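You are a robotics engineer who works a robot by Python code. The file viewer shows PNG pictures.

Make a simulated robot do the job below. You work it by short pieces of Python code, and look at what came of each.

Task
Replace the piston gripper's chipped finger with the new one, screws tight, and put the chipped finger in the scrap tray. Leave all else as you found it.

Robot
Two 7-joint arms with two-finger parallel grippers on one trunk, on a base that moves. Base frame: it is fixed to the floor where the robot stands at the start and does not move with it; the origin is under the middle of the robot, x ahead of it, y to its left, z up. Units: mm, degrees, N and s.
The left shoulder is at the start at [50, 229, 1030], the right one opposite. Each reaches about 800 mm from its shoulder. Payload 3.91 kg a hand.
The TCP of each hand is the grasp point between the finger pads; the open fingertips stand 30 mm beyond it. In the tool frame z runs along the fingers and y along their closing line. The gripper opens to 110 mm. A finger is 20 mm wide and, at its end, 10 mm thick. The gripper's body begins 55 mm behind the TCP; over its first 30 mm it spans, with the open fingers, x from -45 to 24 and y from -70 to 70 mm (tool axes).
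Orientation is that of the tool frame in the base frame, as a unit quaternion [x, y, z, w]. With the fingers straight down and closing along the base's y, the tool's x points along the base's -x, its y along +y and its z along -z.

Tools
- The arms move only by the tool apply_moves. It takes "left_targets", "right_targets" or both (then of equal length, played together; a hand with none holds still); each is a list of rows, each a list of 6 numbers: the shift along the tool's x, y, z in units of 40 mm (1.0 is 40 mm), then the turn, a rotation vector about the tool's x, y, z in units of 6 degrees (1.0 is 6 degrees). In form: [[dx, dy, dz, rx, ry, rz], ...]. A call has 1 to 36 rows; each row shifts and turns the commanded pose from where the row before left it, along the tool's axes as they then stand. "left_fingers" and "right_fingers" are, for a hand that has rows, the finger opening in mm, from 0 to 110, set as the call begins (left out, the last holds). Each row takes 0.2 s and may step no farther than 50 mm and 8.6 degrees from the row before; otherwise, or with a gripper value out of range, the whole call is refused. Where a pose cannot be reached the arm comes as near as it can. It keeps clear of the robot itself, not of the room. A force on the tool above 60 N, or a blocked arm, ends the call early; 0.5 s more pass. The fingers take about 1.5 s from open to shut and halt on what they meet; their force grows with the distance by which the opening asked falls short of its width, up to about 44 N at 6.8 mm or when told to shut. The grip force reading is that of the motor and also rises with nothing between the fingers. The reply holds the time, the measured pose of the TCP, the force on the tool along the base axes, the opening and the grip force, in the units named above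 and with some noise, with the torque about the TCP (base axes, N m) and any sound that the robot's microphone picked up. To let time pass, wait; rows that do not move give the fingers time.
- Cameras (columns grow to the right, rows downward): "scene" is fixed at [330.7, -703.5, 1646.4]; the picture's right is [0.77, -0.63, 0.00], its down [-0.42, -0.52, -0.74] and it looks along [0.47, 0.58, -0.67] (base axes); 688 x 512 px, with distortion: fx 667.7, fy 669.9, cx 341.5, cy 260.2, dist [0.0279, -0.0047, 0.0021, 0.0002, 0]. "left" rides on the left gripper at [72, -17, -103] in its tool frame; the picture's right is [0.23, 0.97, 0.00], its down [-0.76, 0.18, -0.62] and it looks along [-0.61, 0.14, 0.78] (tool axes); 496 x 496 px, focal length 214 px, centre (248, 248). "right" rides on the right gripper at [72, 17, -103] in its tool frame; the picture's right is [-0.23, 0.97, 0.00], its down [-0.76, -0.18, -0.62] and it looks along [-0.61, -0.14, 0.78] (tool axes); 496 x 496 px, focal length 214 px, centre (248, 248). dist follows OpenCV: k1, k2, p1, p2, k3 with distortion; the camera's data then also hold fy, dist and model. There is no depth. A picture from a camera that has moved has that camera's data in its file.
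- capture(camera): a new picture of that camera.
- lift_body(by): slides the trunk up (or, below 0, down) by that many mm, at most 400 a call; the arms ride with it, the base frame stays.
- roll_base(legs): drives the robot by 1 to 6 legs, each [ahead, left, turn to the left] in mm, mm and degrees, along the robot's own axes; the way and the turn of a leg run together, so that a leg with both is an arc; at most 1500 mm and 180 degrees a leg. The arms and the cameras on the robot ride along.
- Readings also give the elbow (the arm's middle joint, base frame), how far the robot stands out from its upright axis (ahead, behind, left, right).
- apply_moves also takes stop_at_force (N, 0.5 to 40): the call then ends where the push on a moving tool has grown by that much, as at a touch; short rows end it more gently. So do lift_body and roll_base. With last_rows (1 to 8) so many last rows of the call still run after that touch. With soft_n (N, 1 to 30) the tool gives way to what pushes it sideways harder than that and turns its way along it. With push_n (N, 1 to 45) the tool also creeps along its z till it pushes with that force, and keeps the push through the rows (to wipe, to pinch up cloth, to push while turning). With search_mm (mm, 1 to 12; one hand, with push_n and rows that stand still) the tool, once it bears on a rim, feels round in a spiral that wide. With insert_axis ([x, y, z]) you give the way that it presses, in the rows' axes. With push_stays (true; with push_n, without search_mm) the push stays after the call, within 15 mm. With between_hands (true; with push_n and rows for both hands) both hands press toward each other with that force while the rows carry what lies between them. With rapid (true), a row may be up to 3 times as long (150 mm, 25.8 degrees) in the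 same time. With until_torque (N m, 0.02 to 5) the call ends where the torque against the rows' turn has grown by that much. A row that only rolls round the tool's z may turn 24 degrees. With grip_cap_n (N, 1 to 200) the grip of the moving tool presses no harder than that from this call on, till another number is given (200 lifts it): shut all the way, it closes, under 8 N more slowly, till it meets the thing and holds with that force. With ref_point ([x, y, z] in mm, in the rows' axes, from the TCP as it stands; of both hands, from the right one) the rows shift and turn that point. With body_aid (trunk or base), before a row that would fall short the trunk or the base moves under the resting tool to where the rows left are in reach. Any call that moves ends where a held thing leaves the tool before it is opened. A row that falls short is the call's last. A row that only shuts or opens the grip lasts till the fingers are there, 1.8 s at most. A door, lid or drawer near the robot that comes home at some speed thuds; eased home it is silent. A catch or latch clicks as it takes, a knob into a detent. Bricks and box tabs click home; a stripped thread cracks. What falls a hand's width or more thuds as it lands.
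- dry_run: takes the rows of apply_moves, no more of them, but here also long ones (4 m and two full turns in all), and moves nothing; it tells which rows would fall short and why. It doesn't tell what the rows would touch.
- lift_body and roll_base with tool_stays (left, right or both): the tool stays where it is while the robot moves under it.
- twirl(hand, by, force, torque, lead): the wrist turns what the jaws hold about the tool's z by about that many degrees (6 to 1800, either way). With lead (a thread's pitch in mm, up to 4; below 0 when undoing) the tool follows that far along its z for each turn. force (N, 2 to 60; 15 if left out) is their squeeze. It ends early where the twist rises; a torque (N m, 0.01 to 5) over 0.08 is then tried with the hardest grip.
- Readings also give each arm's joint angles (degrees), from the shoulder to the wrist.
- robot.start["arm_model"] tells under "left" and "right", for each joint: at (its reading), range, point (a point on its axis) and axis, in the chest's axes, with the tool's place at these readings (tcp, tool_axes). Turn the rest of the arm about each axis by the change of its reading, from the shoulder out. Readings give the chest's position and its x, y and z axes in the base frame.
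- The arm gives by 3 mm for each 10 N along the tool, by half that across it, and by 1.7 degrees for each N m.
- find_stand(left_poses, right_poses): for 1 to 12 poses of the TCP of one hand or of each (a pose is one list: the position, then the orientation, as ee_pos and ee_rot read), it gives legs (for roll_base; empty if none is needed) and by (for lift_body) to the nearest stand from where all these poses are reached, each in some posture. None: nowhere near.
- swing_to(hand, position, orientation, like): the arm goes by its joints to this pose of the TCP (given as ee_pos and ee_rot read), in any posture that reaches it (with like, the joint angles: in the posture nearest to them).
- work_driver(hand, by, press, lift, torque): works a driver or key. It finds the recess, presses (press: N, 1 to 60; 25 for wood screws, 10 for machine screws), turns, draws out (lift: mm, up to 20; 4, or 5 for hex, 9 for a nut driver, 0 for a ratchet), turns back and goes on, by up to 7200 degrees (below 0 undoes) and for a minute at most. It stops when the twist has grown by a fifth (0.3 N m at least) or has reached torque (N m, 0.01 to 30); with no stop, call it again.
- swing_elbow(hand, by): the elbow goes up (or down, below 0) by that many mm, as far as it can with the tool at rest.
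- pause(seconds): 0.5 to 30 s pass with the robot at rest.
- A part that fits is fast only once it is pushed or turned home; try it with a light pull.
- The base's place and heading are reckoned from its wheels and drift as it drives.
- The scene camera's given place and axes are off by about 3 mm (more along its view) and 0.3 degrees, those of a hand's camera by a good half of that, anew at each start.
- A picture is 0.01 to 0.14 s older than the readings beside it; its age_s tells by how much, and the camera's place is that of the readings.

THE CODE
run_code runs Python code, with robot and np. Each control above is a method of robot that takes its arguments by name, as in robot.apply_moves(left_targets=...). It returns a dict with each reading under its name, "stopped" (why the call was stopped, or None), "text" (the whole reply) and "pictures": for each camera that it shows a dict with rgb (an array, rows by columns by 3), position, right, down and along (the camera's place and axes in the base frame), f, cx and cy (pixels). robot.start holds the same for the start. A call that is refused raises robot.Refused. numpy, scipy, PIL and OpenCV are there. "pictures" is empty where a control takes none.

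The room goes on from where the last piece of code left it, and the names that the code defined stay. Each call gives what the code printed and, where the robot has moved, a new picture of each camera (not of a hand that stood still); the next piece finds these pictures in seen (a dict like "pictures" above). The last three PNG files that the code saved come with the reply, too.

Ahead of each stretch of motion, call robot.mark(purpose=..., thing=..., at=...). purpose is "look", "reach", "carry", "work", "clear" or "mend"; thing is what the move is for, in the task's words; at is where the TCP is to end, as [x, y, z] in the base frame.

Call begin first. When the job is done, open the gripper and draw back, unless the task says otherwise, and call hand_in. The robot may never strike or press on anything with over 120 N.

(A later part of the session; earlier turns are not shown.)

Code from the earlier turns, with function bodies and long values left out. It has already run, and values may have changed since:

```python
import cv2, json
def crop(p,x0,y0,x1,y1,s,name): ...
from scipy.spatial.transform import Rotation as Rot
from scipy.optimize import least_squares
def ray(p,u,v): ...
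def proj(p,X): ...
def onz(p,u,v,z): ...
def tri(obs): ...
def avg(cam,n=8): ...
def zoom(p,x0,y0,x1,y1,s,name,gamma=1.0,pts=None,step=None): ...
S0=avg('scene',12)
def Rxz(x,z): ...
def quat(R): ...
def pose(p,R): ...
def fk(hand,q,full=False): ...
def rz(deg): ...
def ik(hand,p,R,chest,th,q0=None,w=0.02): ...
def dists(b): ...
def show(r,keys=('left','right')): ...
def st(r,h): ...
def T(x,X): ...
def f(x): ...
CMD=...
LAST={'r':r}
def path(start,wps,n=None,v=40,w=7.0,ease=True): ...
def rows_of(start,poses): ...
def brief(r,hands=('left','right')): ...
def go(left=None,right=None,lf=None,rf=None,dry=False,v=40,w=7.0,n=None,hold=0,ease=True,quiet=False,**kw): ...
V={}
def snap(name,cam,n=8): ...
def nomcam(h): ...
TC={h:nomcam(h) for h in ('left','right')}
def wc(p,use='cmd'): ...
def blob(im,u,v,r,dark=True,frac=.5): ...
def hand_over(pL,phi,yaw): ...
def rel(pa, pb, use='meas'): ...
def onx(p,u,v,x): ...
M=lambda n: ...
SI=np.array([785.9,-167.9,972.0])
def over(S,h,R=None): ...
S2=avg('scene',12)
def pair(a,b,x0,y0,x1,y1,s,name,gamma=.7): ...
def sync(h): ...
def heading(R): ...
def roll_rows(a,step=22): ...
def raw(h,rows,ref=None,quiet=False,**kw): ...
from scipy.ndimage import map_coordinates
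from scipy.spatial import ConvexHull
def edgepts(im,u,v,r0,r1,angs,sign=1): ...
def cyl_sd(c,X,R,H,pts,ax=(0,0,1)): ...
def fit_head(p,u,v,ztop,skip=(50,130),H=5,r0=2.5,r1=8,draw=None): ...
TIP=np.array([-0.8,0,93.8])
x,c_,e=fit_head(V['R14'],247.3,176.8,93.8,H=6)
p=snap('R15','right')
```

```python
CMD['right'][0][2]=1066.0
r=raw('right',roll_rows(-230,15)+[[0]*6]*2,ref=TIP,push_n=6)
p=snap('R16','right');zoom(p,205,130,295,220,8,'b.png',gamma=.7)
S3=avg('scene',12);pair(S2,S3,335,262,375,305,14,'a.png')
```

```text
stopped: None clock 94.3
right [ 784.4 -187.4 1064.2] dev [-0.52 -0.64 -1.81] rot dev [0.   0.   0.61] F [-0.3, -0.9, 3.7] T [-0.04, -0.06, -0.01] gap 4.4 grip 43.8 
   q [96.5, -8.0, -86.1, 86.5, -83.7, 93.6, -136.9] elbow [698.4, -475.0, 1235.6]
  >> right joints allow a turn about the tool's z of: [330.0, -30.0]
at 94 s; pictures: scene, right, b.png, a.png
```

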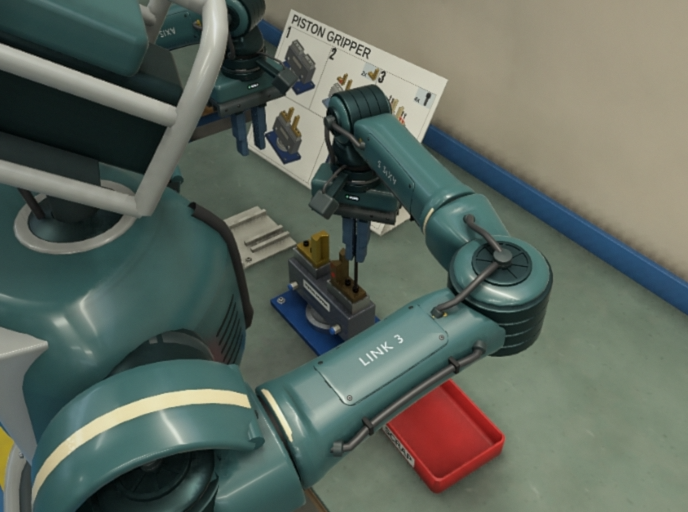

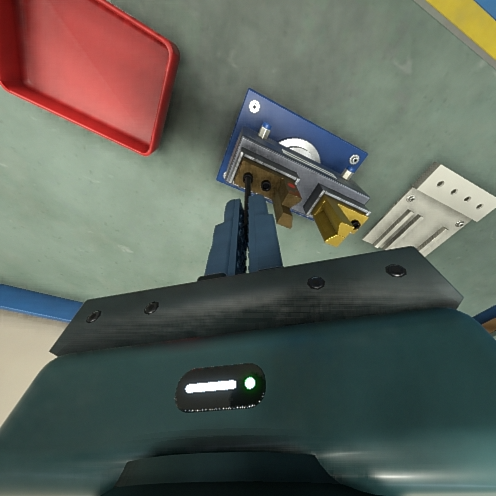

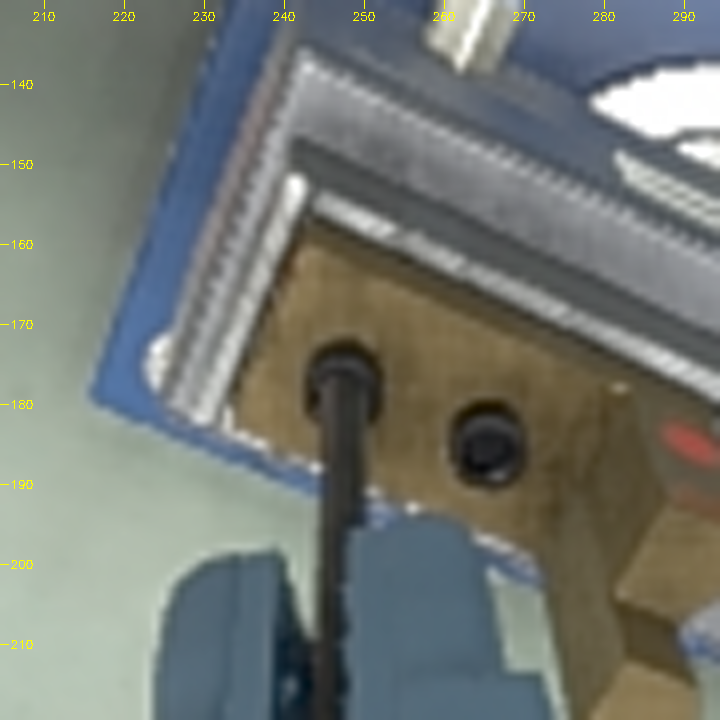

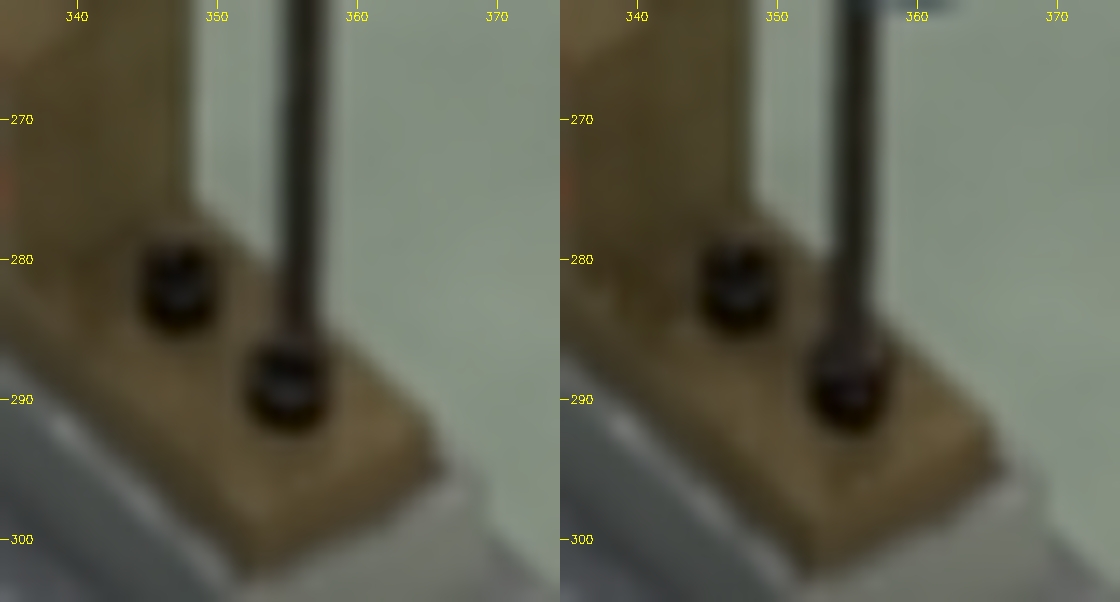

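```python
for zt in (90.3,90.8,91.3): print(zt,fit_head(V['R16'],247.3,178,zt,H=6))
print('R15',fit_head(V['R15'],247.3,177,93.6,H=6))
def lower_edge(S,u,v0,v1):
    g=S['rgb'].astype(float)[...,:2].mean(2);vv=np.arange(v0,v1,.02)
    pr=np.mean([map_coordinates(g,[vv,np.full_like(vv,u+du)],order=3) for du in (-1,-.5,0,.5,1)],0)
    i=np.argmin(pr[:len(pr)*3//4]);lo=pr[i];hi=pr[-40:].mean();j=i+np.argmax(pr[i:]>(lo+hi)/2);return round(vv[j],2)
for S in (S0,S2,S3): print(lower_edge(S,355,288,295.5),lower_edge(S,347.3,281,288.5))
print(proj(S0,[[782.5,-180.7,967],[782.5,-180.7,968]]))
```

```text
90.3 (array([-0.91, -0.27,  4.71]), array([247.47, 178.03]), np.float64(0.10311490055257594))
90.8 (array([-1.09, -0.31,  4.72]), array([247.47, 178.03]), np.float64(0.10337849299708822))
91.3 (array([-1.27, -0.35,  4.74]), array([247.47, 178.03]), np.float64(0.1036450272744402))
R15 (array([-1.17, -0.39,  4.7 ]), array([247.41, 177.05]), np.float64(0.12452124351497461))
293.02 285.54
292.52 285.72
292.5 285.9
[[355.05 290.96]
 [355.06 290.47]]
at 94 s; pictures: none, as the robot has not moved
```

```python
TIPC=np.array([-1.15,-0.33])
CMD['right'][0][2]=1063.3
r=raw('right',[[0,0,-3.5/40,0,0,0],[0,0,-3.5/40,0,0,0]]+roll_rows(303),ref=TIP)
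def offs(name,top,uv=None):
    p=snap(name,'right',4);zt=p['meas'][0][2]-top
    uv=proj(TC['right'],[TIPC[0],TIPC[1],zt+3])[0] if uv is None else uv
    x,c_,e=fit_head(p,*uv,zt,H=6);return x[:2]-TIPC,x[2],e,zt-93.8
print(offs('R17',973.6))
zoom(V['R17'],225,155,270,200,14,'a.png',gamma=.6)
```

```text
stopped: None clock 98.3
right [ 786.3 -187.4 1070. ] dev [ 0.67 -0.32 -0.3 ] rot dev [ 0.08 -0.02  0.54] F [0.5, 0.0, -0.2] T [0.0, 0.01, -0.02] gap 4.4 grip 44.1 
   q [115.5, -9.4, -103.3, 86.3, -62.7, 75.9, 160.4] elbow [675.7, -461.0, 1326.2]
  >> right joints allow a turn about the tool's z of: [30.0, -330.0]
(array([ 0.21, -0.76]), np.float64(4.7341896468270654), np.float64(0.1601231945316906), np.float64(2.59999999999998))
at 98 s; pictures: scene, right, a.png
```

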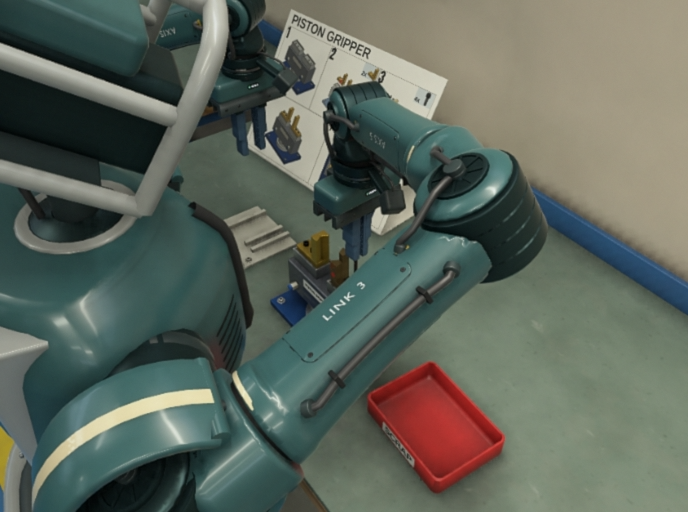

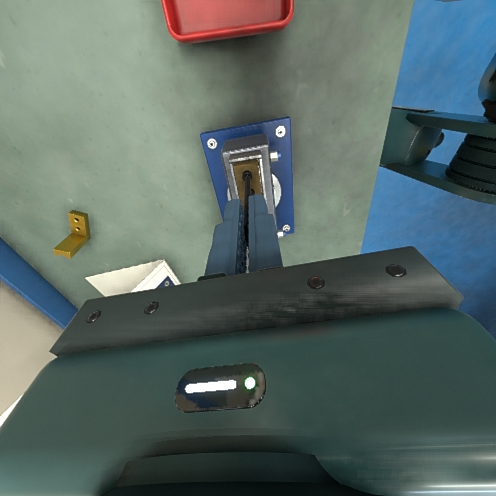

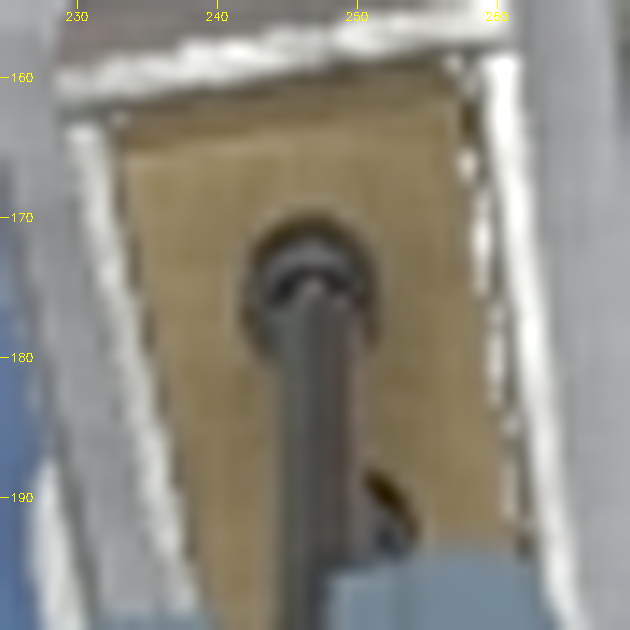

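```python
r=raw('right',[[0.21/40,-0.76/40,1/40,0,0,0]]+[[0,0,1.5/40,0,0,0]]*5,stop_at_force=6)
print(offs('R18',973.6))
```

```text
stopped: stopped in row 6 (right hand): the force on the tool changed by as much as was asked; the commanded pose now lies on the row's line, as far along as the tool got clock 100.1
right [ 785.5 -188.1 1065.3] dev [-0.85 -0.77  3.5 ] rot dev [-0.09 -0.18  0.46] F [0.0, -0.8, 1.3] T [-0.02, 0.0, -0.01] gap 4.4 grip 44.1 
   q [115.1, -9.6, -103.8, 86.4, -63.1, 75.4, 160.6] elbow [676.9, -456.9, 1324.0]
  >> right joints allow a turn about the tool's z of: [20.0, -330.0]
  >> stopped in row 6 (right hand): the force on the tool changed by as much as was asked; the commanded pose now lies on the row's line, as far along as the tool got
(array([-0.02, -0.18]), np.float64(4.748539660777384), np.float64(0.13305143862677907), np.float64(-2.1000000000000654))
at 100 s; pictures: scene, right
```

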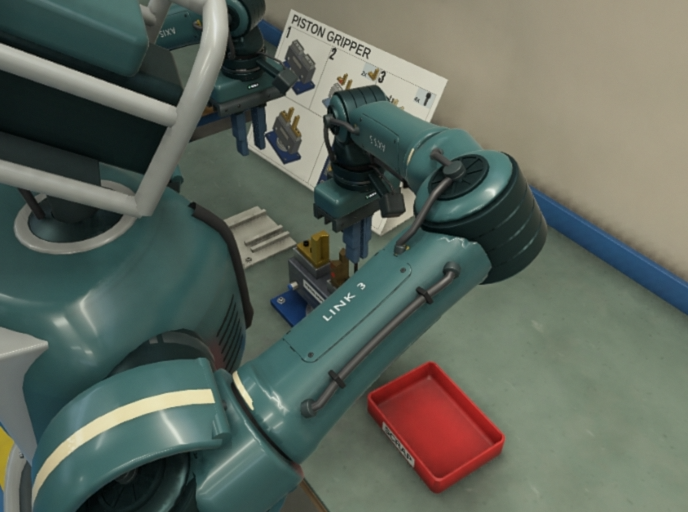

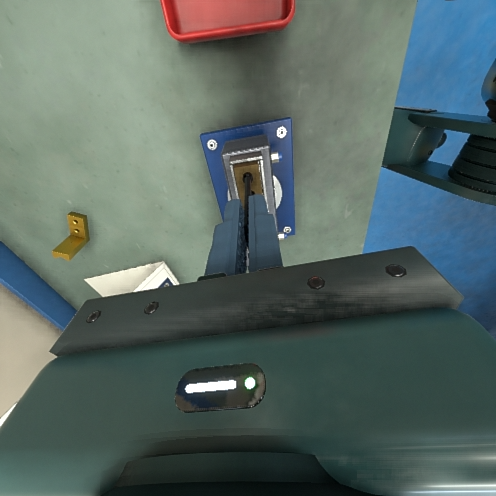

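```python
CMD['right'][0][2]=1065.0
def state(name):
    p=snap(name,'right',4);x,c_,e=fit_head(p,247.4,177.6,91,H=6);return c_,round(e,2),p['meas'][0][2]
print(state('tmp'))
r=raw('right',roll_rows(-303,20)+[[0]*6],ref=TIP,push_n=5)
print(state('R19'))
S4=avg('scene',12);pair(S3,S4,335,262,375,305,14,'a.png');print(lower_edge(S4,355,287,295.5),lower_edge(S4,347.3,281,288.5))
```

```text
(array([247.29, 177.79]), np.float64(0.15), np.float64(1065.3))
stopped: None clock 103.9
right [ 785.8 -187.9 1065.5] dev [ 0.12 -0.93  0.5 ] rot dev [-0.07  0.22  0.25] F [-0.2, -0.3, 4.6] T [-0.12, 0.05, -0.04] gap 4.4 grip 44.3 
   q [96.3, -8.3, -85.8, 86.0, -83.6, 94.2, -136.9] elbow [700.4, -472.7, 1234.3]
  >> right joints allow a turn about the tool's z of: [330.0, -30.0]
(array([247.33, 177.92]), np.float64(0.13), np.float64(1065.5))
292.26 285.9
at 104 s; pictures: scene, right, a.png
```

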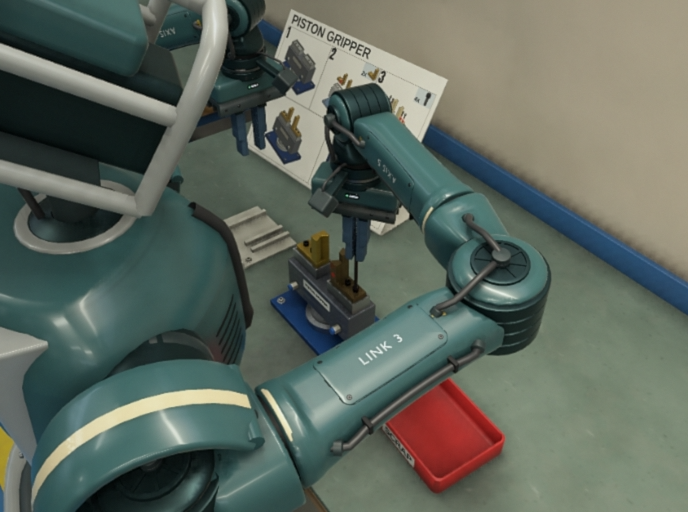

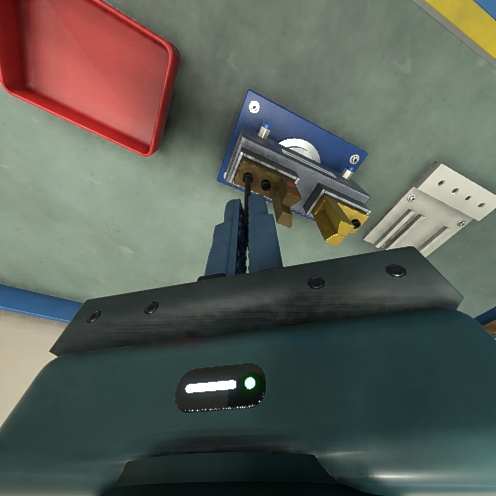

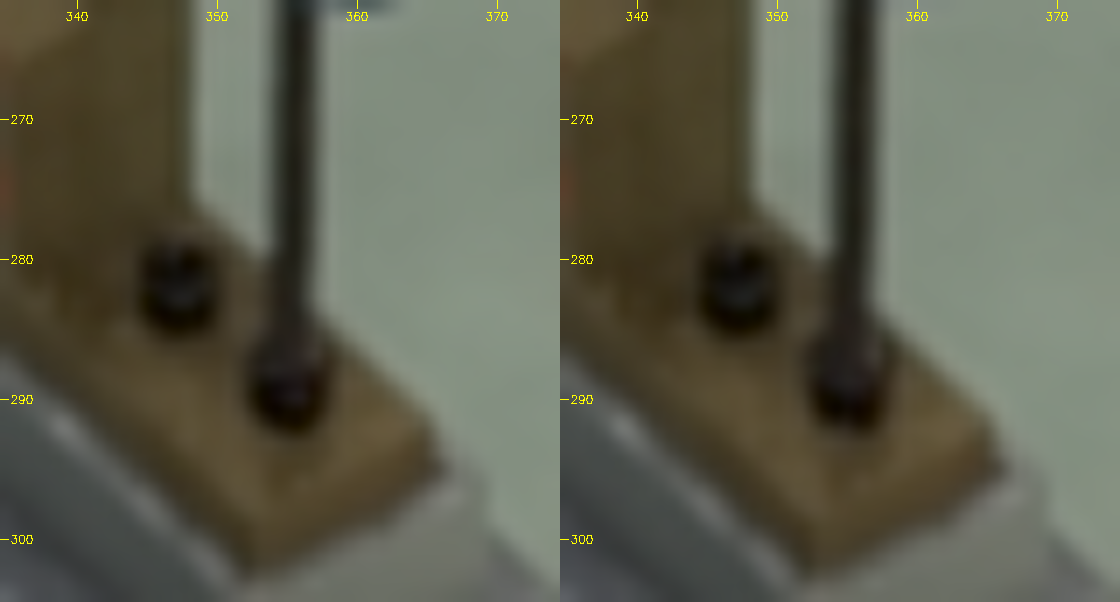

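```python
LOG=[]
def cycle(sgn=-1,back=303,turn=303,push=5,lift=6.5,tag='',**kw):
    # key is seated in the socket at the end of a stroke
    zs=st(LAST['r'],'right')[0][2];CMD['right'][0][2]=zs
    r=raw('right',[[0,0,-lift/2/40,0,0,0]]*2+roll_rows(-sgn*back),ref=TIP,quiet=True)
    if r['stopped']: print(r['stopped']);return False
    p=snap('up','right',4);dz=r['right_ee_pos'][2]-zs
    gap=.5*(dz+lift-.8);zt=91+gap
    x,c_,e=fit_head(p,*proj(TC['right'],[TIPC[0],TIPC[1],zt+3])[0],zt,H=6);o=x[:2]-TIPC
    if np.linalg.norm(o)>2 or e>.4: print('odd head',o,e,x);return False
    r=raw('right',[[o[0]/40,o[1]/40,1/40,0,0,0],[0,0,(gap-1)/2/40,0,0,0],[0,0,(gap-1)/2/40,0,0,0]],quiet=True)
    f=r['right_force'][2];c1=state('dn')
    r=raw('right',roll_rows(sgn*turn,20)+[[0]*6],ref=TIP,push_n=push,quiet=True,**kw)
    c2=state('end')
    print(tag,'dz %.1f'%dz,'off',o,'| down F %.1f'%f,c1[0],c1[2],'| end',c2[0],'z',c2[2],'F',r['right_force'],'T',r['right_ft_torque'],'j7',r['right_joint angles'][6],r['stopped'] or '',[l for l in r['text'].split('\n') if 'sound' in l or 'click' in l])
    LOG.append((tag,c2[2],V['end']))
    return not r['stopped']
for i in range(3):
    if not cycle(tag='so'): break
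S5=avg('scene',12);pair(S4,S5,335,262,375,305,14,'a.png')
zoom(V['end'],205,130,295,220,8,'b.png',gamma=.7)
```

```text
so dz 5.3 off [0.32 0.01] | down F 1.9 [247.37 177.79] 1065.5 | end [247.39 177.78] z 1066.0 F [-1.1, -0.5, 4.9] T [0.02, 0.09, 0.0] j7 -137.2  []
so dz 4.6 off [0.1  0.04] | down F 0.7 [247.45 177.57] 1067.3 | end [247.32 177.46] z 1067.5 F [-1.5, -1.2, 5.3] T [-0.06, 0.17, -0.03] j7 -137.3  []
so dz 3.9 off [1.11 0.2 ] | down F 0.3 [247.26 177.51] 1067.8 | end [247.6  176.92] z 1068.4 F [1.0, 1.6, 5.2] T [0.19, -0.11, -0.07] j7 -137.0  []
at 130 s; pictures: scene, a.png, b.png
```

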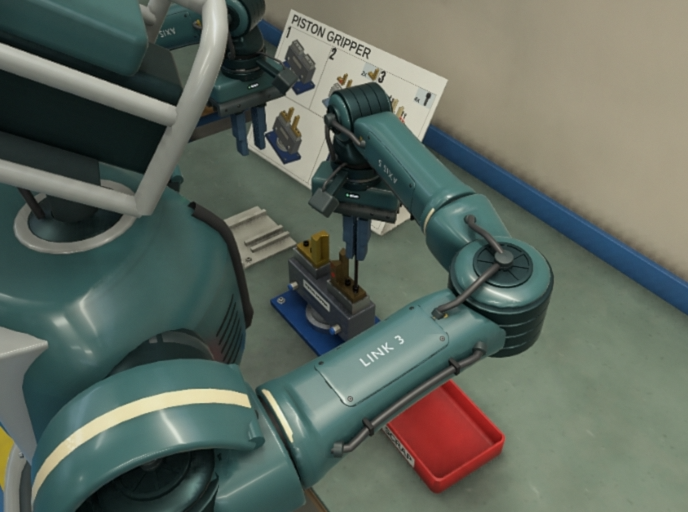

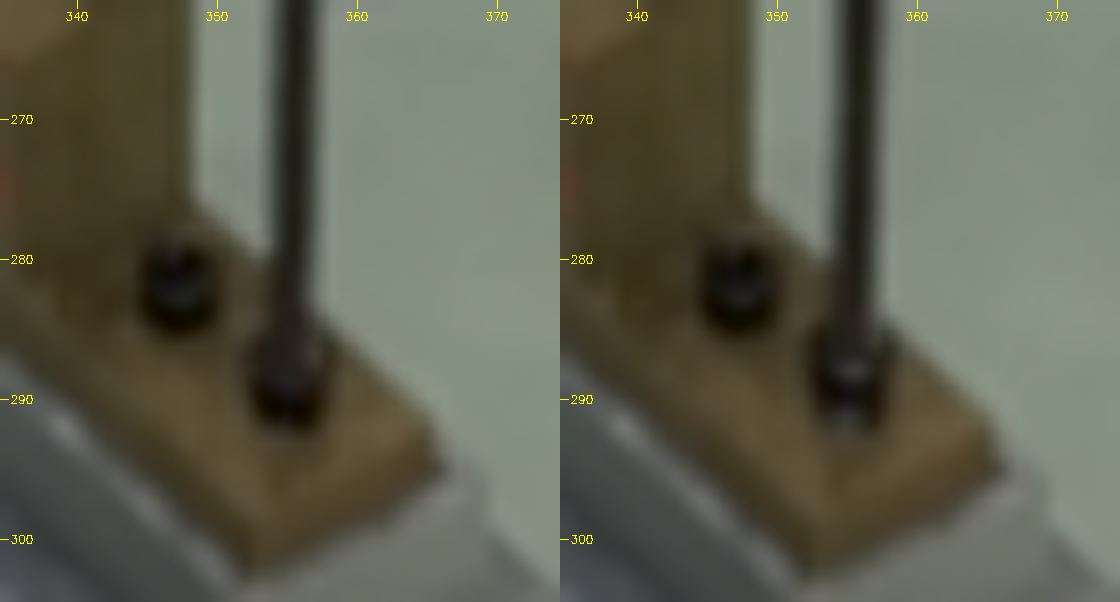

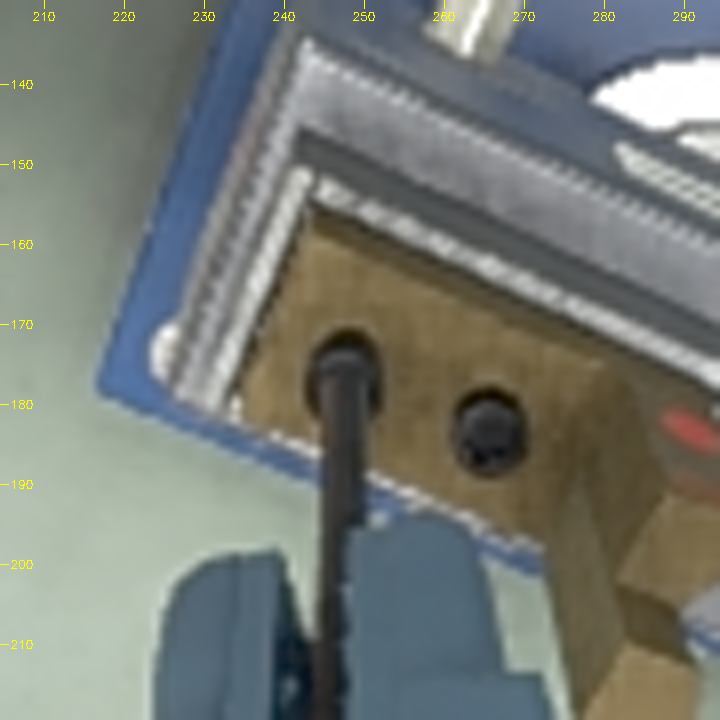

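```python
def fit_screw(p,ztop,rise,uv=None,skip=(50,130),draw=None,Rs=3.2):
    c=TC[p['cam']];angs=[a for a in range(0,360,8) if not(skip and skip[0]<=a<=skip[1])]
    u,v=proj(c,[TIPC[0],TIPC[1],ztop+3])[0] if uv is None else uv
    for it in range(3):
        pts=edgepts(p['rgb'],u,v,3.5,7.0+max(0,rise-3)*.4,angs);X=onz(c,u,v,ztop+3)
        def f(x):
            a=cyl_sd(c,np.array([x[0],x[1],ztop]),4.73,6,pts)
            return np.minimum(a,cyl_sd(c,np.array([x[0],x[1],ztop+6]),Rs,max(rise,.01),pts))
        s=least_squares(f,X[:2],loss='soft_l1',f_scale=.15);u,v=proj(c,[s.x[0],s.x[1],ztop+3])[0]
    if draw: zoom(p,int(u)-20,int(v)-20,int(u)+20,int(v)+20,16,draw,gamma=.7,pts=pts)
    return s.x-TIPC,np.median(np.abs(s.fun))
for (t,z,p),rise in zip(LOG,(2.6,3.4,4.3)): print(z,[fit_screw(p,91,rise,Rs=Rs) for Rs in (3.2,3.6,4.0)])
print(fit_screw(V['up'],91+4.8,3.4,draw='a.png',Rs=3.6));print(fit_screw(V['end'],91,4.3,draw='b.png',Rs=3.6))
```

```text
1066.0 [(array([ 0.27, -0.02]), np.float64(0.07677982300475605)), (array([ 0.27, -0.02]), np.float64(0.07677982300475605)), (array([ 0.18, -0.06]), np.float64(0.10098725301273248))]
1067.5 [(array([ 0.51, -0.02]), np.float64(0.1272821741816017)), (array([ 0.5 , -0.02]), np.float64(0.12034931755442813)), (array([ 0.3 , -0.09]), np.float64(0.08112052322132968))]
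1068.4 [(array([0.86, 0.33]), np.float64(0.219313554395967)), (array([0.71, 0.33]), np.float64(0.16483574250332822)), (array([0.47, 0.26]), np.float64(0.13873916032866873))]
(array([1.08, 0.2 ]), np.float64(0.10668261228210696))
(array([0.71, 0.33]), np.float64(0.16483574250332822))
at 130 s; pictures: a.png, b.png
```

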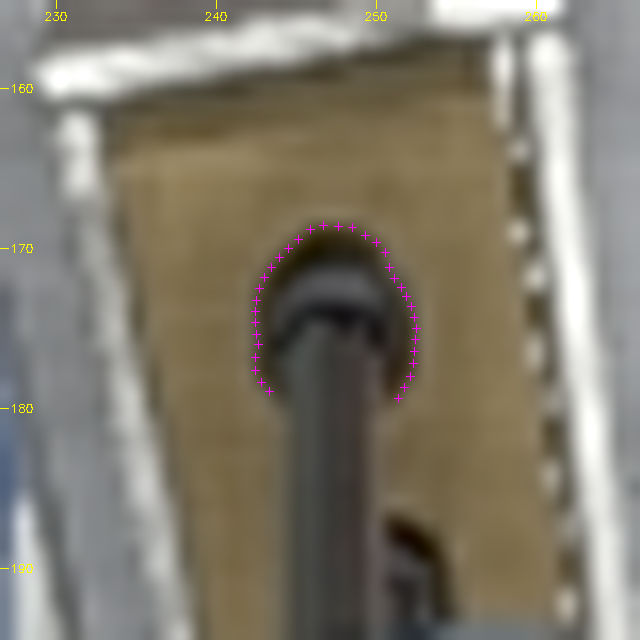

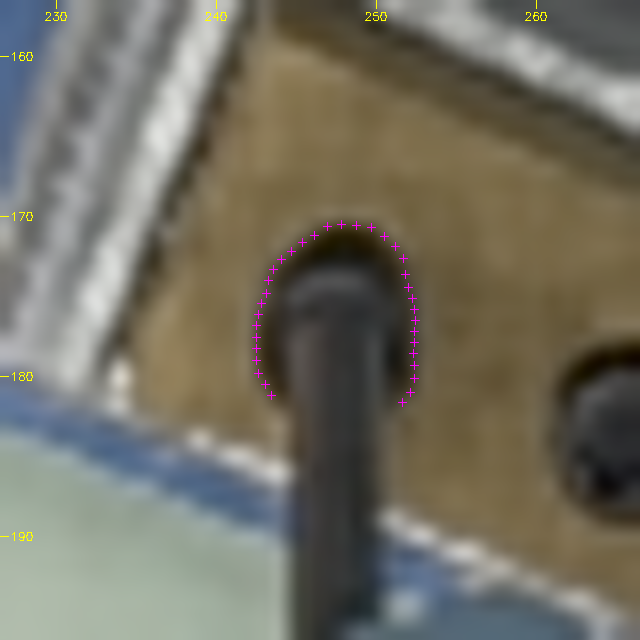

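```python
print([fit_screw(p,91,rise,Rs=4.35) for (t,z,p),rise in zip(LOG,(2.6,3.4,4.3))])
RISE={'v':4.3}
def cycle(sgn=-1,back=303,turn=303,push=5,lift=7.5,tag='',**kw):
    r=LAST['r'];zs=r['right_ee_pos'][2];CMD['right'][0][2]=zs
    r=raw('right',[[0,0,-lift/2/40,0,0,0]]*2+roll_rows(-sgn*back),ref=TIP,quiet=True)
    if r['stopped']: print(r['stopped']);return False
    p=snap('up','right',4);dz=r['right_ee_pos'][2]-zs
    gap=.3*dz+.7*(lift-1.6)
    o,e=fit_screw(p,91+gap,RISE['v'],Rs=4.35)
    if np.linalg.norm(o)>2.2 or e>.3: print('odd head',o,e);return False
    oc=o*.8
    r=raw('right',[[oc[0]/40,oc[1]/40,1.5/40,0,0,0],[0,0,(gap-1.2)/2/40,0,0,0],[0,0,(gap-1.2)/2/40,0,0,0]],quiet=True)
    f=r['right_force'][2];z1=r['right_ee_pos'][2]
    r=raw('right',roll_rows(sgn*turn,20)+[[0]*6],ref=TIP,push_n=push,quiet=True,**kw)
    RISE['v']=max(0,RISE['v']-sgn*300/360)
    p=snap('end','right',4);z=r['right_ee_pos'][2]
    print(tag,'dz %.1f'%dz,'off',o,'| down F %.1f z %.1f'%(f,z1),'| end',fit_screw(p,91,RISE['v'],Rs=4.35)[0],'z',z,'F',r['right_force'],'T',r['right_ft_torque'],'j7',r['right_joint angles'][6],r['stopped'] or '',[l for l in r['text'].split('\n') if not l.startswith(('clock','left','right','trunk','robot x','stands','chest'))])
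    LOG.append((tag,z,p))
    return not r['stopped']
for i in range(2):
    if not cycle(tag='so'): break
S6=avg('scene',12);pair(S5,S6,335,262,375,305,14,'a.png')
zoom(V['end'],205,130,295,220,8,'b.png',gamma=.7)
```

```text
[(array([-0.09, -0.11]), np.float64(0.11449511672924473)), (array([-0.02, -0.16]), np.float64(0.12568161272787393)), (array([0.21, 0.2 ]), np.float64(0.13722213402157024))]
odd head [-2.33 -0.5 ] 0.12696192220462343
at 134 s; pictures: scene, right, a.png, b.png
```

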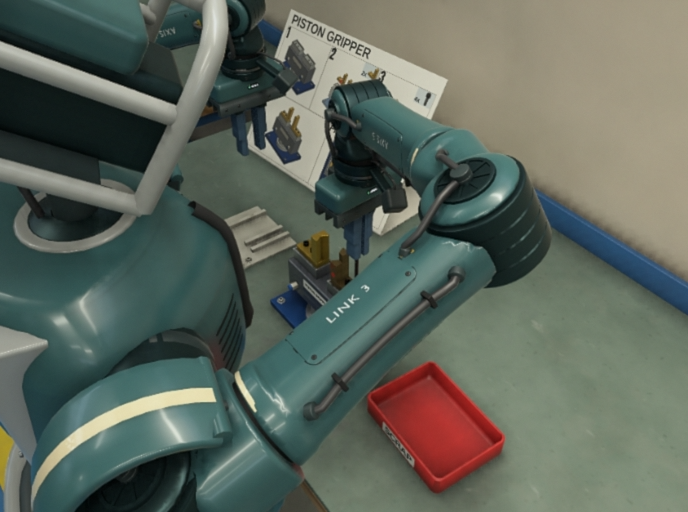

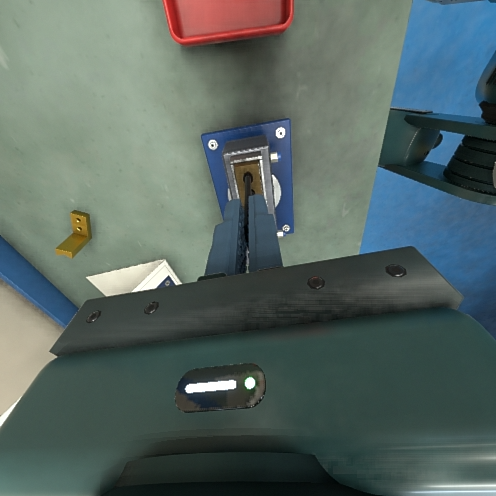

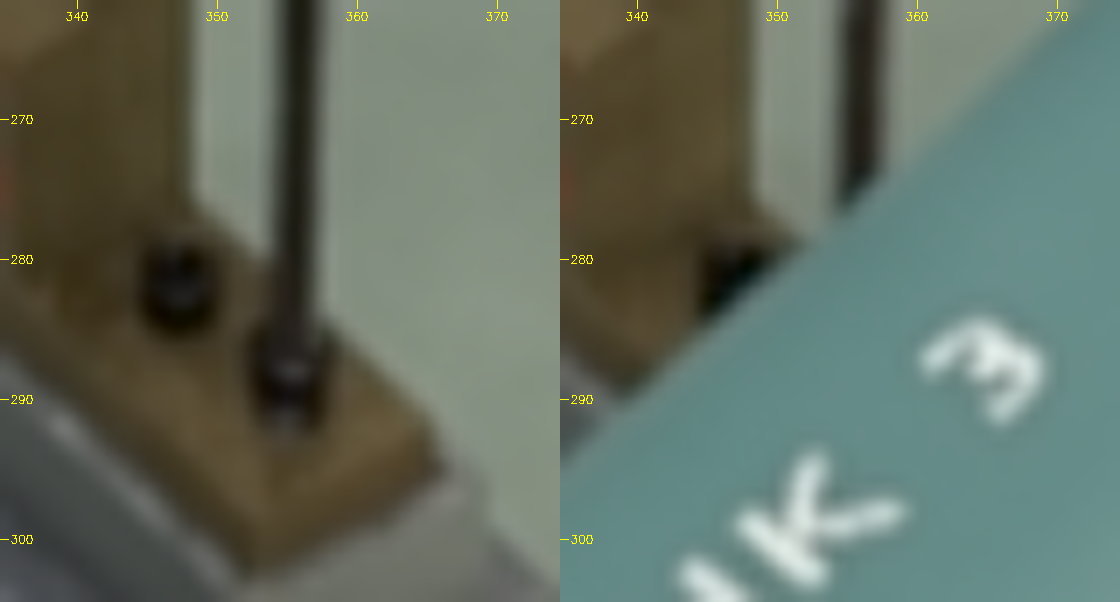

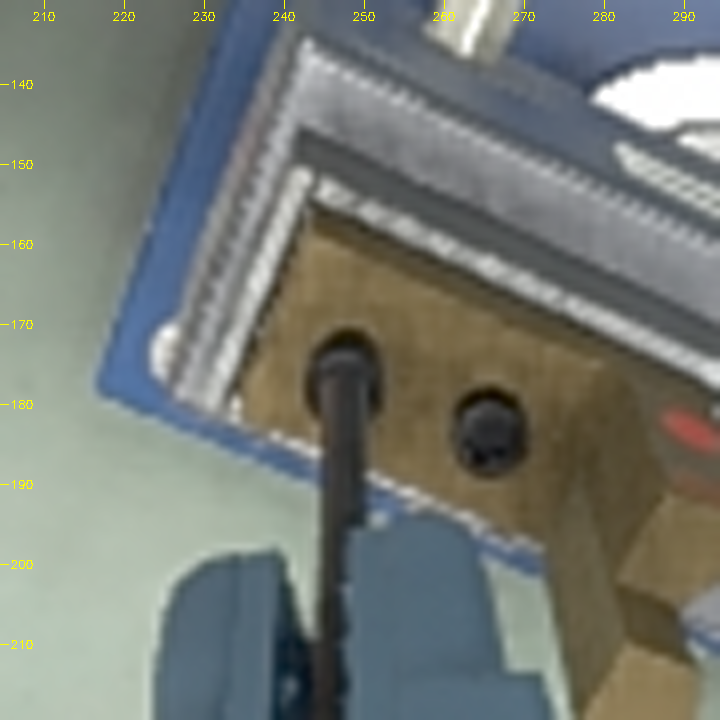

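```python
brief(LAST['r'],('right',))
print(fit_screw(V['up'],91+5.7,4.3,draw='a.png',Rs=4.35))
pair(V['R17'],V['up'],225,150,270,200,12,'b.png',gamma=.6)
```

```text
stopped: None clock 133.8
right [ 785.1 -189.  1073. ] dev [-1.06 -0.2  -2.9 ] rot dev [0.16 0.06 0.54] F [0.2, 0.9, -0.5] T [-0.02, 0.04, -0.02] gap 4.4 grip 43.8 
   q [114.5, -8.7, -102.1, 86.4, -63.9, 77.2, 160.7] elbow [674.6, -462.5, 1324.6]
  >> right joints allow a turn about the tool's z of: [30.0, -330.0]
(array([-2.4 , -0.52]), np.float64(0.0945935595229912))
at 134 s; pictures: a.png, b.png
```

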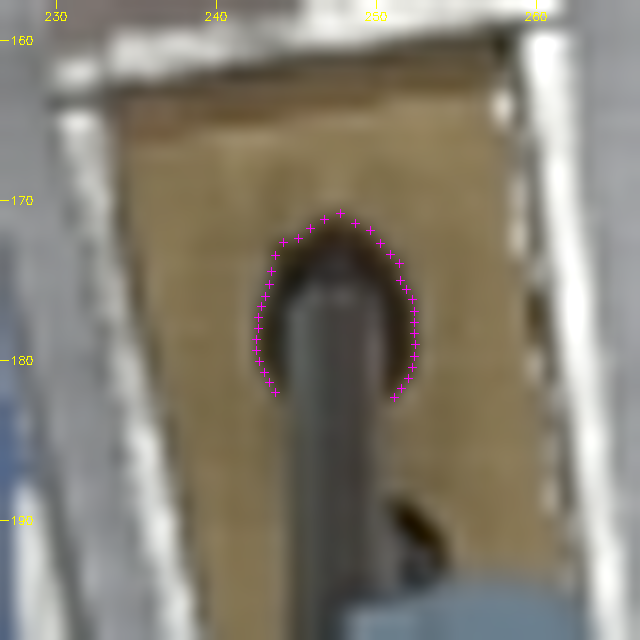

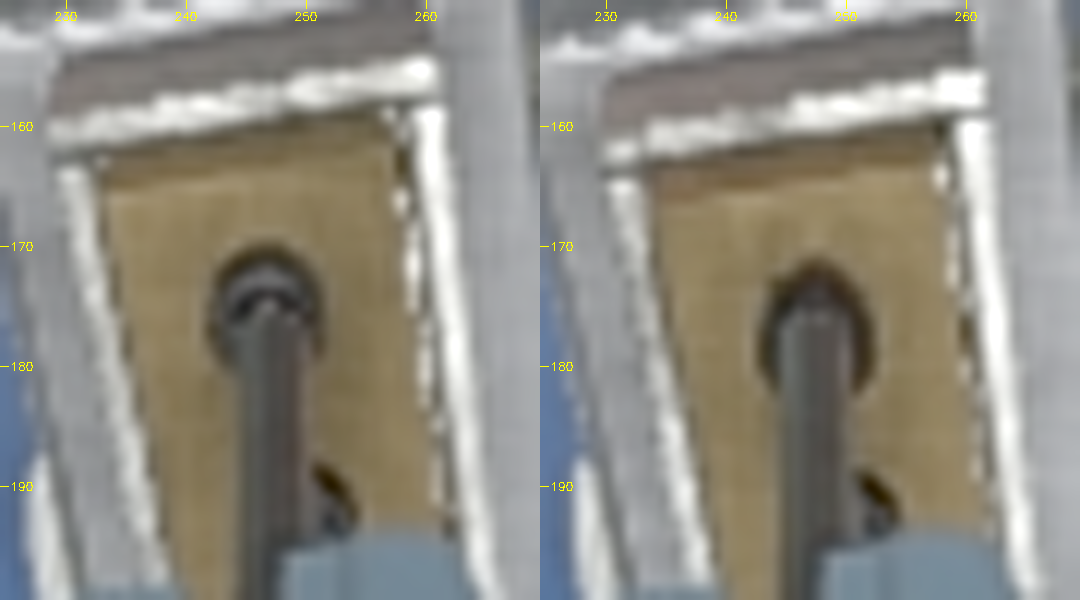

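```python
KN=('clock','left','right','trunk','robot x','stands','chest')
def extra(r): return [l for l in r['text'].split('\n') if not l.startswith(KN)]
def up_back(sgn=-1,back=303,lift=8):
    zs=LAST['r']['right_ee_pos'][2];CMD['right'][0][2]=zs
    r=raw('right',[[0,0,-lift/2/40,0,0,0]]*2+roll_rows(-sgn*back),ref=TIP,quiet=True)
    if r['stopped'] or extra(r): print(r['stopped'],extra(r))
    p=snap('up','right',4);dz=r['right_ee_pos'][2]-zs;gap=.5*dz+.5*(lift-2.2)
    o,e=fit_screw(p,91+gap,RISE['v'],Rs=4.35)
    return o,e,gap
def down_turn(o,gap,sgn=-1,turn=303,push=5,tag='',**kw):
    r=raw('right',[[o[0]/40,o[1]/40,1.0/40,0,0,0],[0,0,(gap-.7)/2/40,0,0,0],[0,0,(gap-.7)/2/40,0,0,0]],quiet=True)
    f=r['right_force'][2];z1=r['right_ee_pos'][2]
    r=raw('right',roll_rows(sgn*turn,20)+[[0]*6],ref=TIP,push_n=push,quiet=True,**kw)
    RISE['v']=max(0,RISE['v']-sgn*turn/360)
    p=snap('end','right',4);z=r['right_ee_pos'][2]
    print(tag,'gap %.1f'%gap,'off',o,'| down F %.1f z %.1f'%(f,z1),'| end',fit_screw(p,91,RISE['v'],Rs=4.35)[0],'z',z,'F',r['right_force'],'T',r['right_ft_torque'],'j7',r['right_joint angles'][6],extra(r))
    LOG.append((tag,z,p));return not r['stopped']
def cycle(tag,sgn=-1,back=303,turn=303,**kw):
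    o,e,gap=up_back(sgn,back)
    if np.linalg.norm(o)>2.0 or e>.3: print('odd head',o,e,gap);return False
    return down_turn(o*.8,gap,sgn,turn,tag=tag,**kw)
ok=down_turn(np.array([-1.9,-.45]),4.8,tag='so')
if ok: cycle('so')
S6=avg('scene',12);pair(S5,S6,335,262,375,305,14,'a.png')
zoom(V['end'],205,130,295,220,8,'b.png',gamma=.7)
```

```text
so gap 4.8 off [-1.9  -0.45] | down F 0.1 z 1069.2 | end [-0.48 -0.19] z 1067.0 F [-0.1, -0.8, 3.5] T [-0.08, -0.04, -0.02] j7 -137.0 []
so gap 6.4 off [0.49 0.11] | down F 2.6 z 1067.8 | end [-0.49 -0.22] z 1067.7 F [0.5, -0.3, 5.0] T [-0.05, -0.02, 0.0] j7 -137.2 []
at 147 s; pictures: scene, right, a.png, b.png
```

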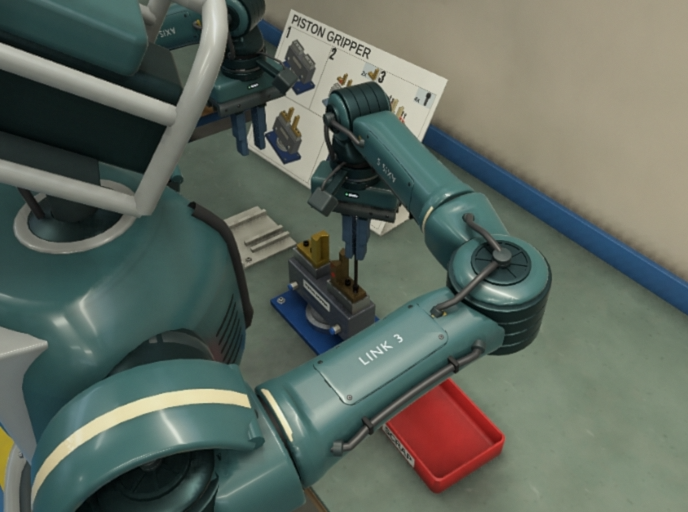

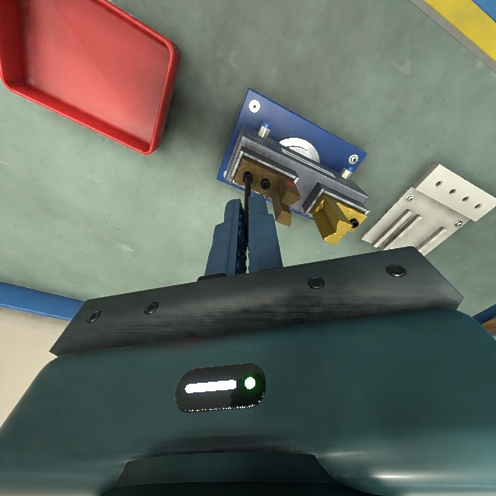

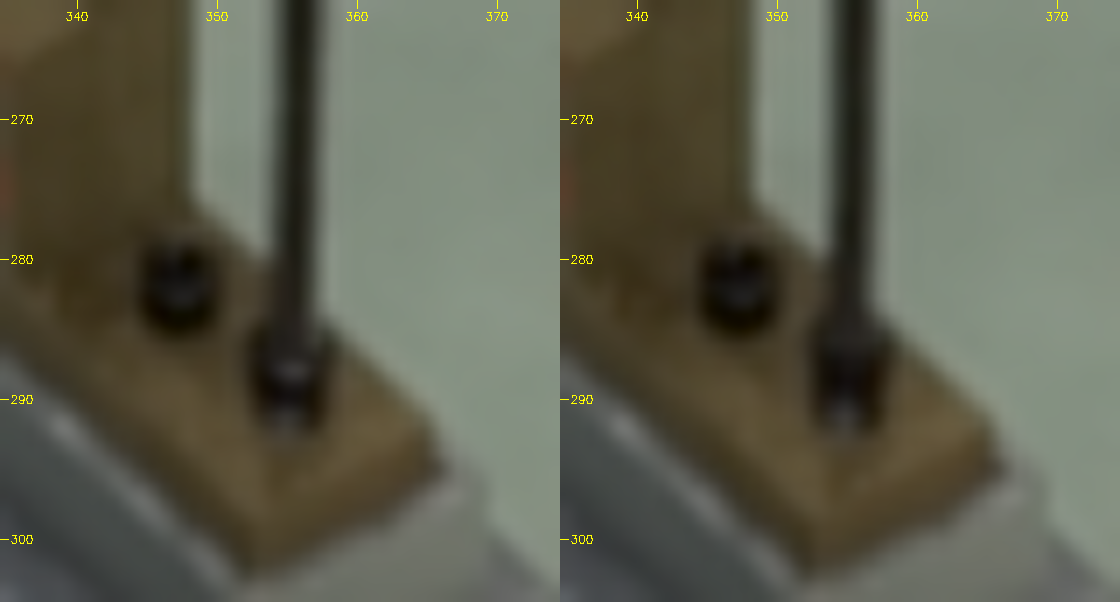

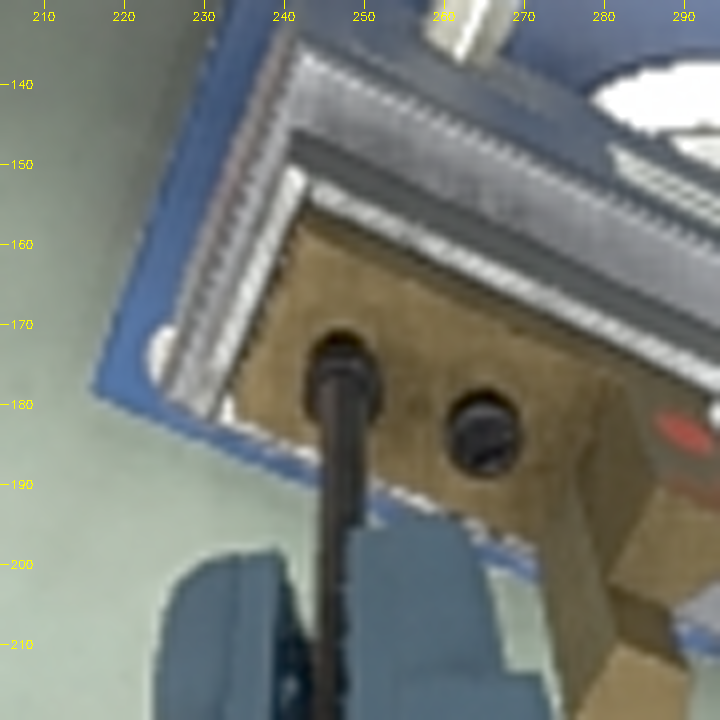

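```python
def gray(p): return cv2.cvtColor(p['rgb'],cv2.COLOR_RGB2GRAY)
def track(pa,pb,uv,r=7):
    a=gray(pa).astype(np.float32);b=gray(pb).astype(np.float32);out=[]
    for u,v in uv:
        u0,v0=int(round(u)),int(round(v));s=6
        T=cv2.resize(a[v0-r:v0+r+1,u0-r:u0+r+1],None,fx=s,fy=s,interpolation=cv2.INTER_CUBIC)
        m=r+6;I=cv2.resize(b[v0-m:v0+m+1,u0-m:u0+m+1],None,fx=s,fy=s,interpolation=cv2.INTER_CUBIC)
        C=cv2.matchTemplate(I,T,cv2.TM_CCOEFF_NORMED);j,i=np.unravel_index(C.argmax(),C.shape)
        j=min(max(j,1),C.shape[0]-2);i=min(max(i,1),C.shape[1]-2)
        dx=(C[j,i-1]-C[j,i+1])/(2*(C[j,i-1]-2*C[j,i]+C[j,i+1]));dy=(C[j-1,i]-C[j+1,i])/(2*(C[j-1,i]-2*C[j,i]+C[j+1,i]))
        out.append((u+(i+dx)/s-6,v+(j+dy)/s-6))
    return np.array(out)
def relpose(pa,pb,feats):
    ca=wc(pa,'meas');X=np.array([onz(ca,u,v,z) for u,v,z in feats]);uv=track(pa,pb,[f[:2] for f in feats])
    t0,R0=pa['meas'];tip0=t0+R0@TIP
    def f(x):
        R=Rot.from_rotvec(np.radians(x[3:])).as_matrix()@R0;t=tip0+x[:3]-R@TIP
        return (proj(wc(dict(m=(t,R),cam=pa['cam'],rgb=None),'m'),X)-uv).ravel()
    s=least_squares(f,np.zeros(6),loss='soft_l1',f_scale=.15);return s.x,np.std(s.fun)
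FE=[(254,106,864),(355,160,864),(265.5,185,970),(355,224,970),(242,152,962),(242,137,945),(264,132,915),(149,153,875),(176,52,875),(440,164,865),(441,184,865),(455,191,865),(469,197,865),(411,197,856),(363,238,853),(335,243,1013),(289,185,977),(218,179,860),(247,90,860),(367,150,860)]
for nm,p in [('R19',V['R19'])]+[(str(z),p) for t,z,p in LOG]:
    print(nm,relpose(V['R16'],p,FE))
```

```text
R19 (array([-0.04,  0.05,  0.91, -0.24,  0.33, -0.4 ]), np.float64(0.3357201313013867))
1066.0 (array([-0.19,  0.15,  1.87,  0.03,  0.29, -0.03]), np.float64(0.43619796430439683))
1067.5 (array([ 0.  ,  0.15,  2.71, -0.2 ,  0.41, -0.01]), np.float64(0.12799124167078021))
1068.4 (array([ 0.32, -0.33,  3.37,  0.01, -0.17,  0.  ]), np.float64(0.12172972732976119))
1067.0 (array([-0.21,  0.37,  3.43, -0.14,  0.06,  0.02]), np.float64(0.18209262755244685))
1067.7 (array([-0.11,  0.36,  3.42, -0.19, -0.04,  0.15]), np.float64(0.34471068498510754))
at 147 s; pictures: none, as the robot has not moved
```

```python
SO_OUT=dict(cmd=[CMD['right'][0].copy(),CMD['right'][1].copy()],end=V['end'])
robot.mark(purpose='carry',thing='hex key',at=over(SI,4).tolist())
zs=LAST['r']['right_ee_pos'][2];CMD['right'][0][2]=zs
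R=CMD['right'][1];d=R.T@np.array([0.92,19.0,0])
r=raw('right',[[0,0,-4/40,0,0,0]]*2+[[d[0]/80,d[1]/80,0,0,0,0]]*2+roll_rows(300)+[[0,0,2.5/40,0,0,0]],ref=TIP)
p=snap('R20','right');zt=p['meas'][0][2]-972.6
print(zt,fit_head(p,*proj(TC['right'],[-1.15,-.33,zt+3])[0],zt,H=6,draw='b.png'))
zoom(p,205,130,295,220,8,'a.png',gamma=.7)
```

```text
stopped: None clock 151.3
right [ 784.4 -168.4 1070.5] dev [-3.06 -0.02 -2.59] rot dev [-0.01 -0.11  0.86] F [0.2, 0.7, -0.6] T [0.0, -0.02, 0.04] gap 4.4 grip 43.7 
   q [114.1, -12.5, -101.4, 82.9, -63.9, 77.8, 158.0] elbow [678.5, -444.4, 1319.3]
  >> right joints allow a turn about the tool's z of: [20.0, -330.0]
97.89999999999998 (array([ 0.29, -1.4 ,  4.49]), array([246.05, 174.2 ]), np.float64(0.1498119669376145))
at 151 s; pictures: scene, right, b.png, a.png
```

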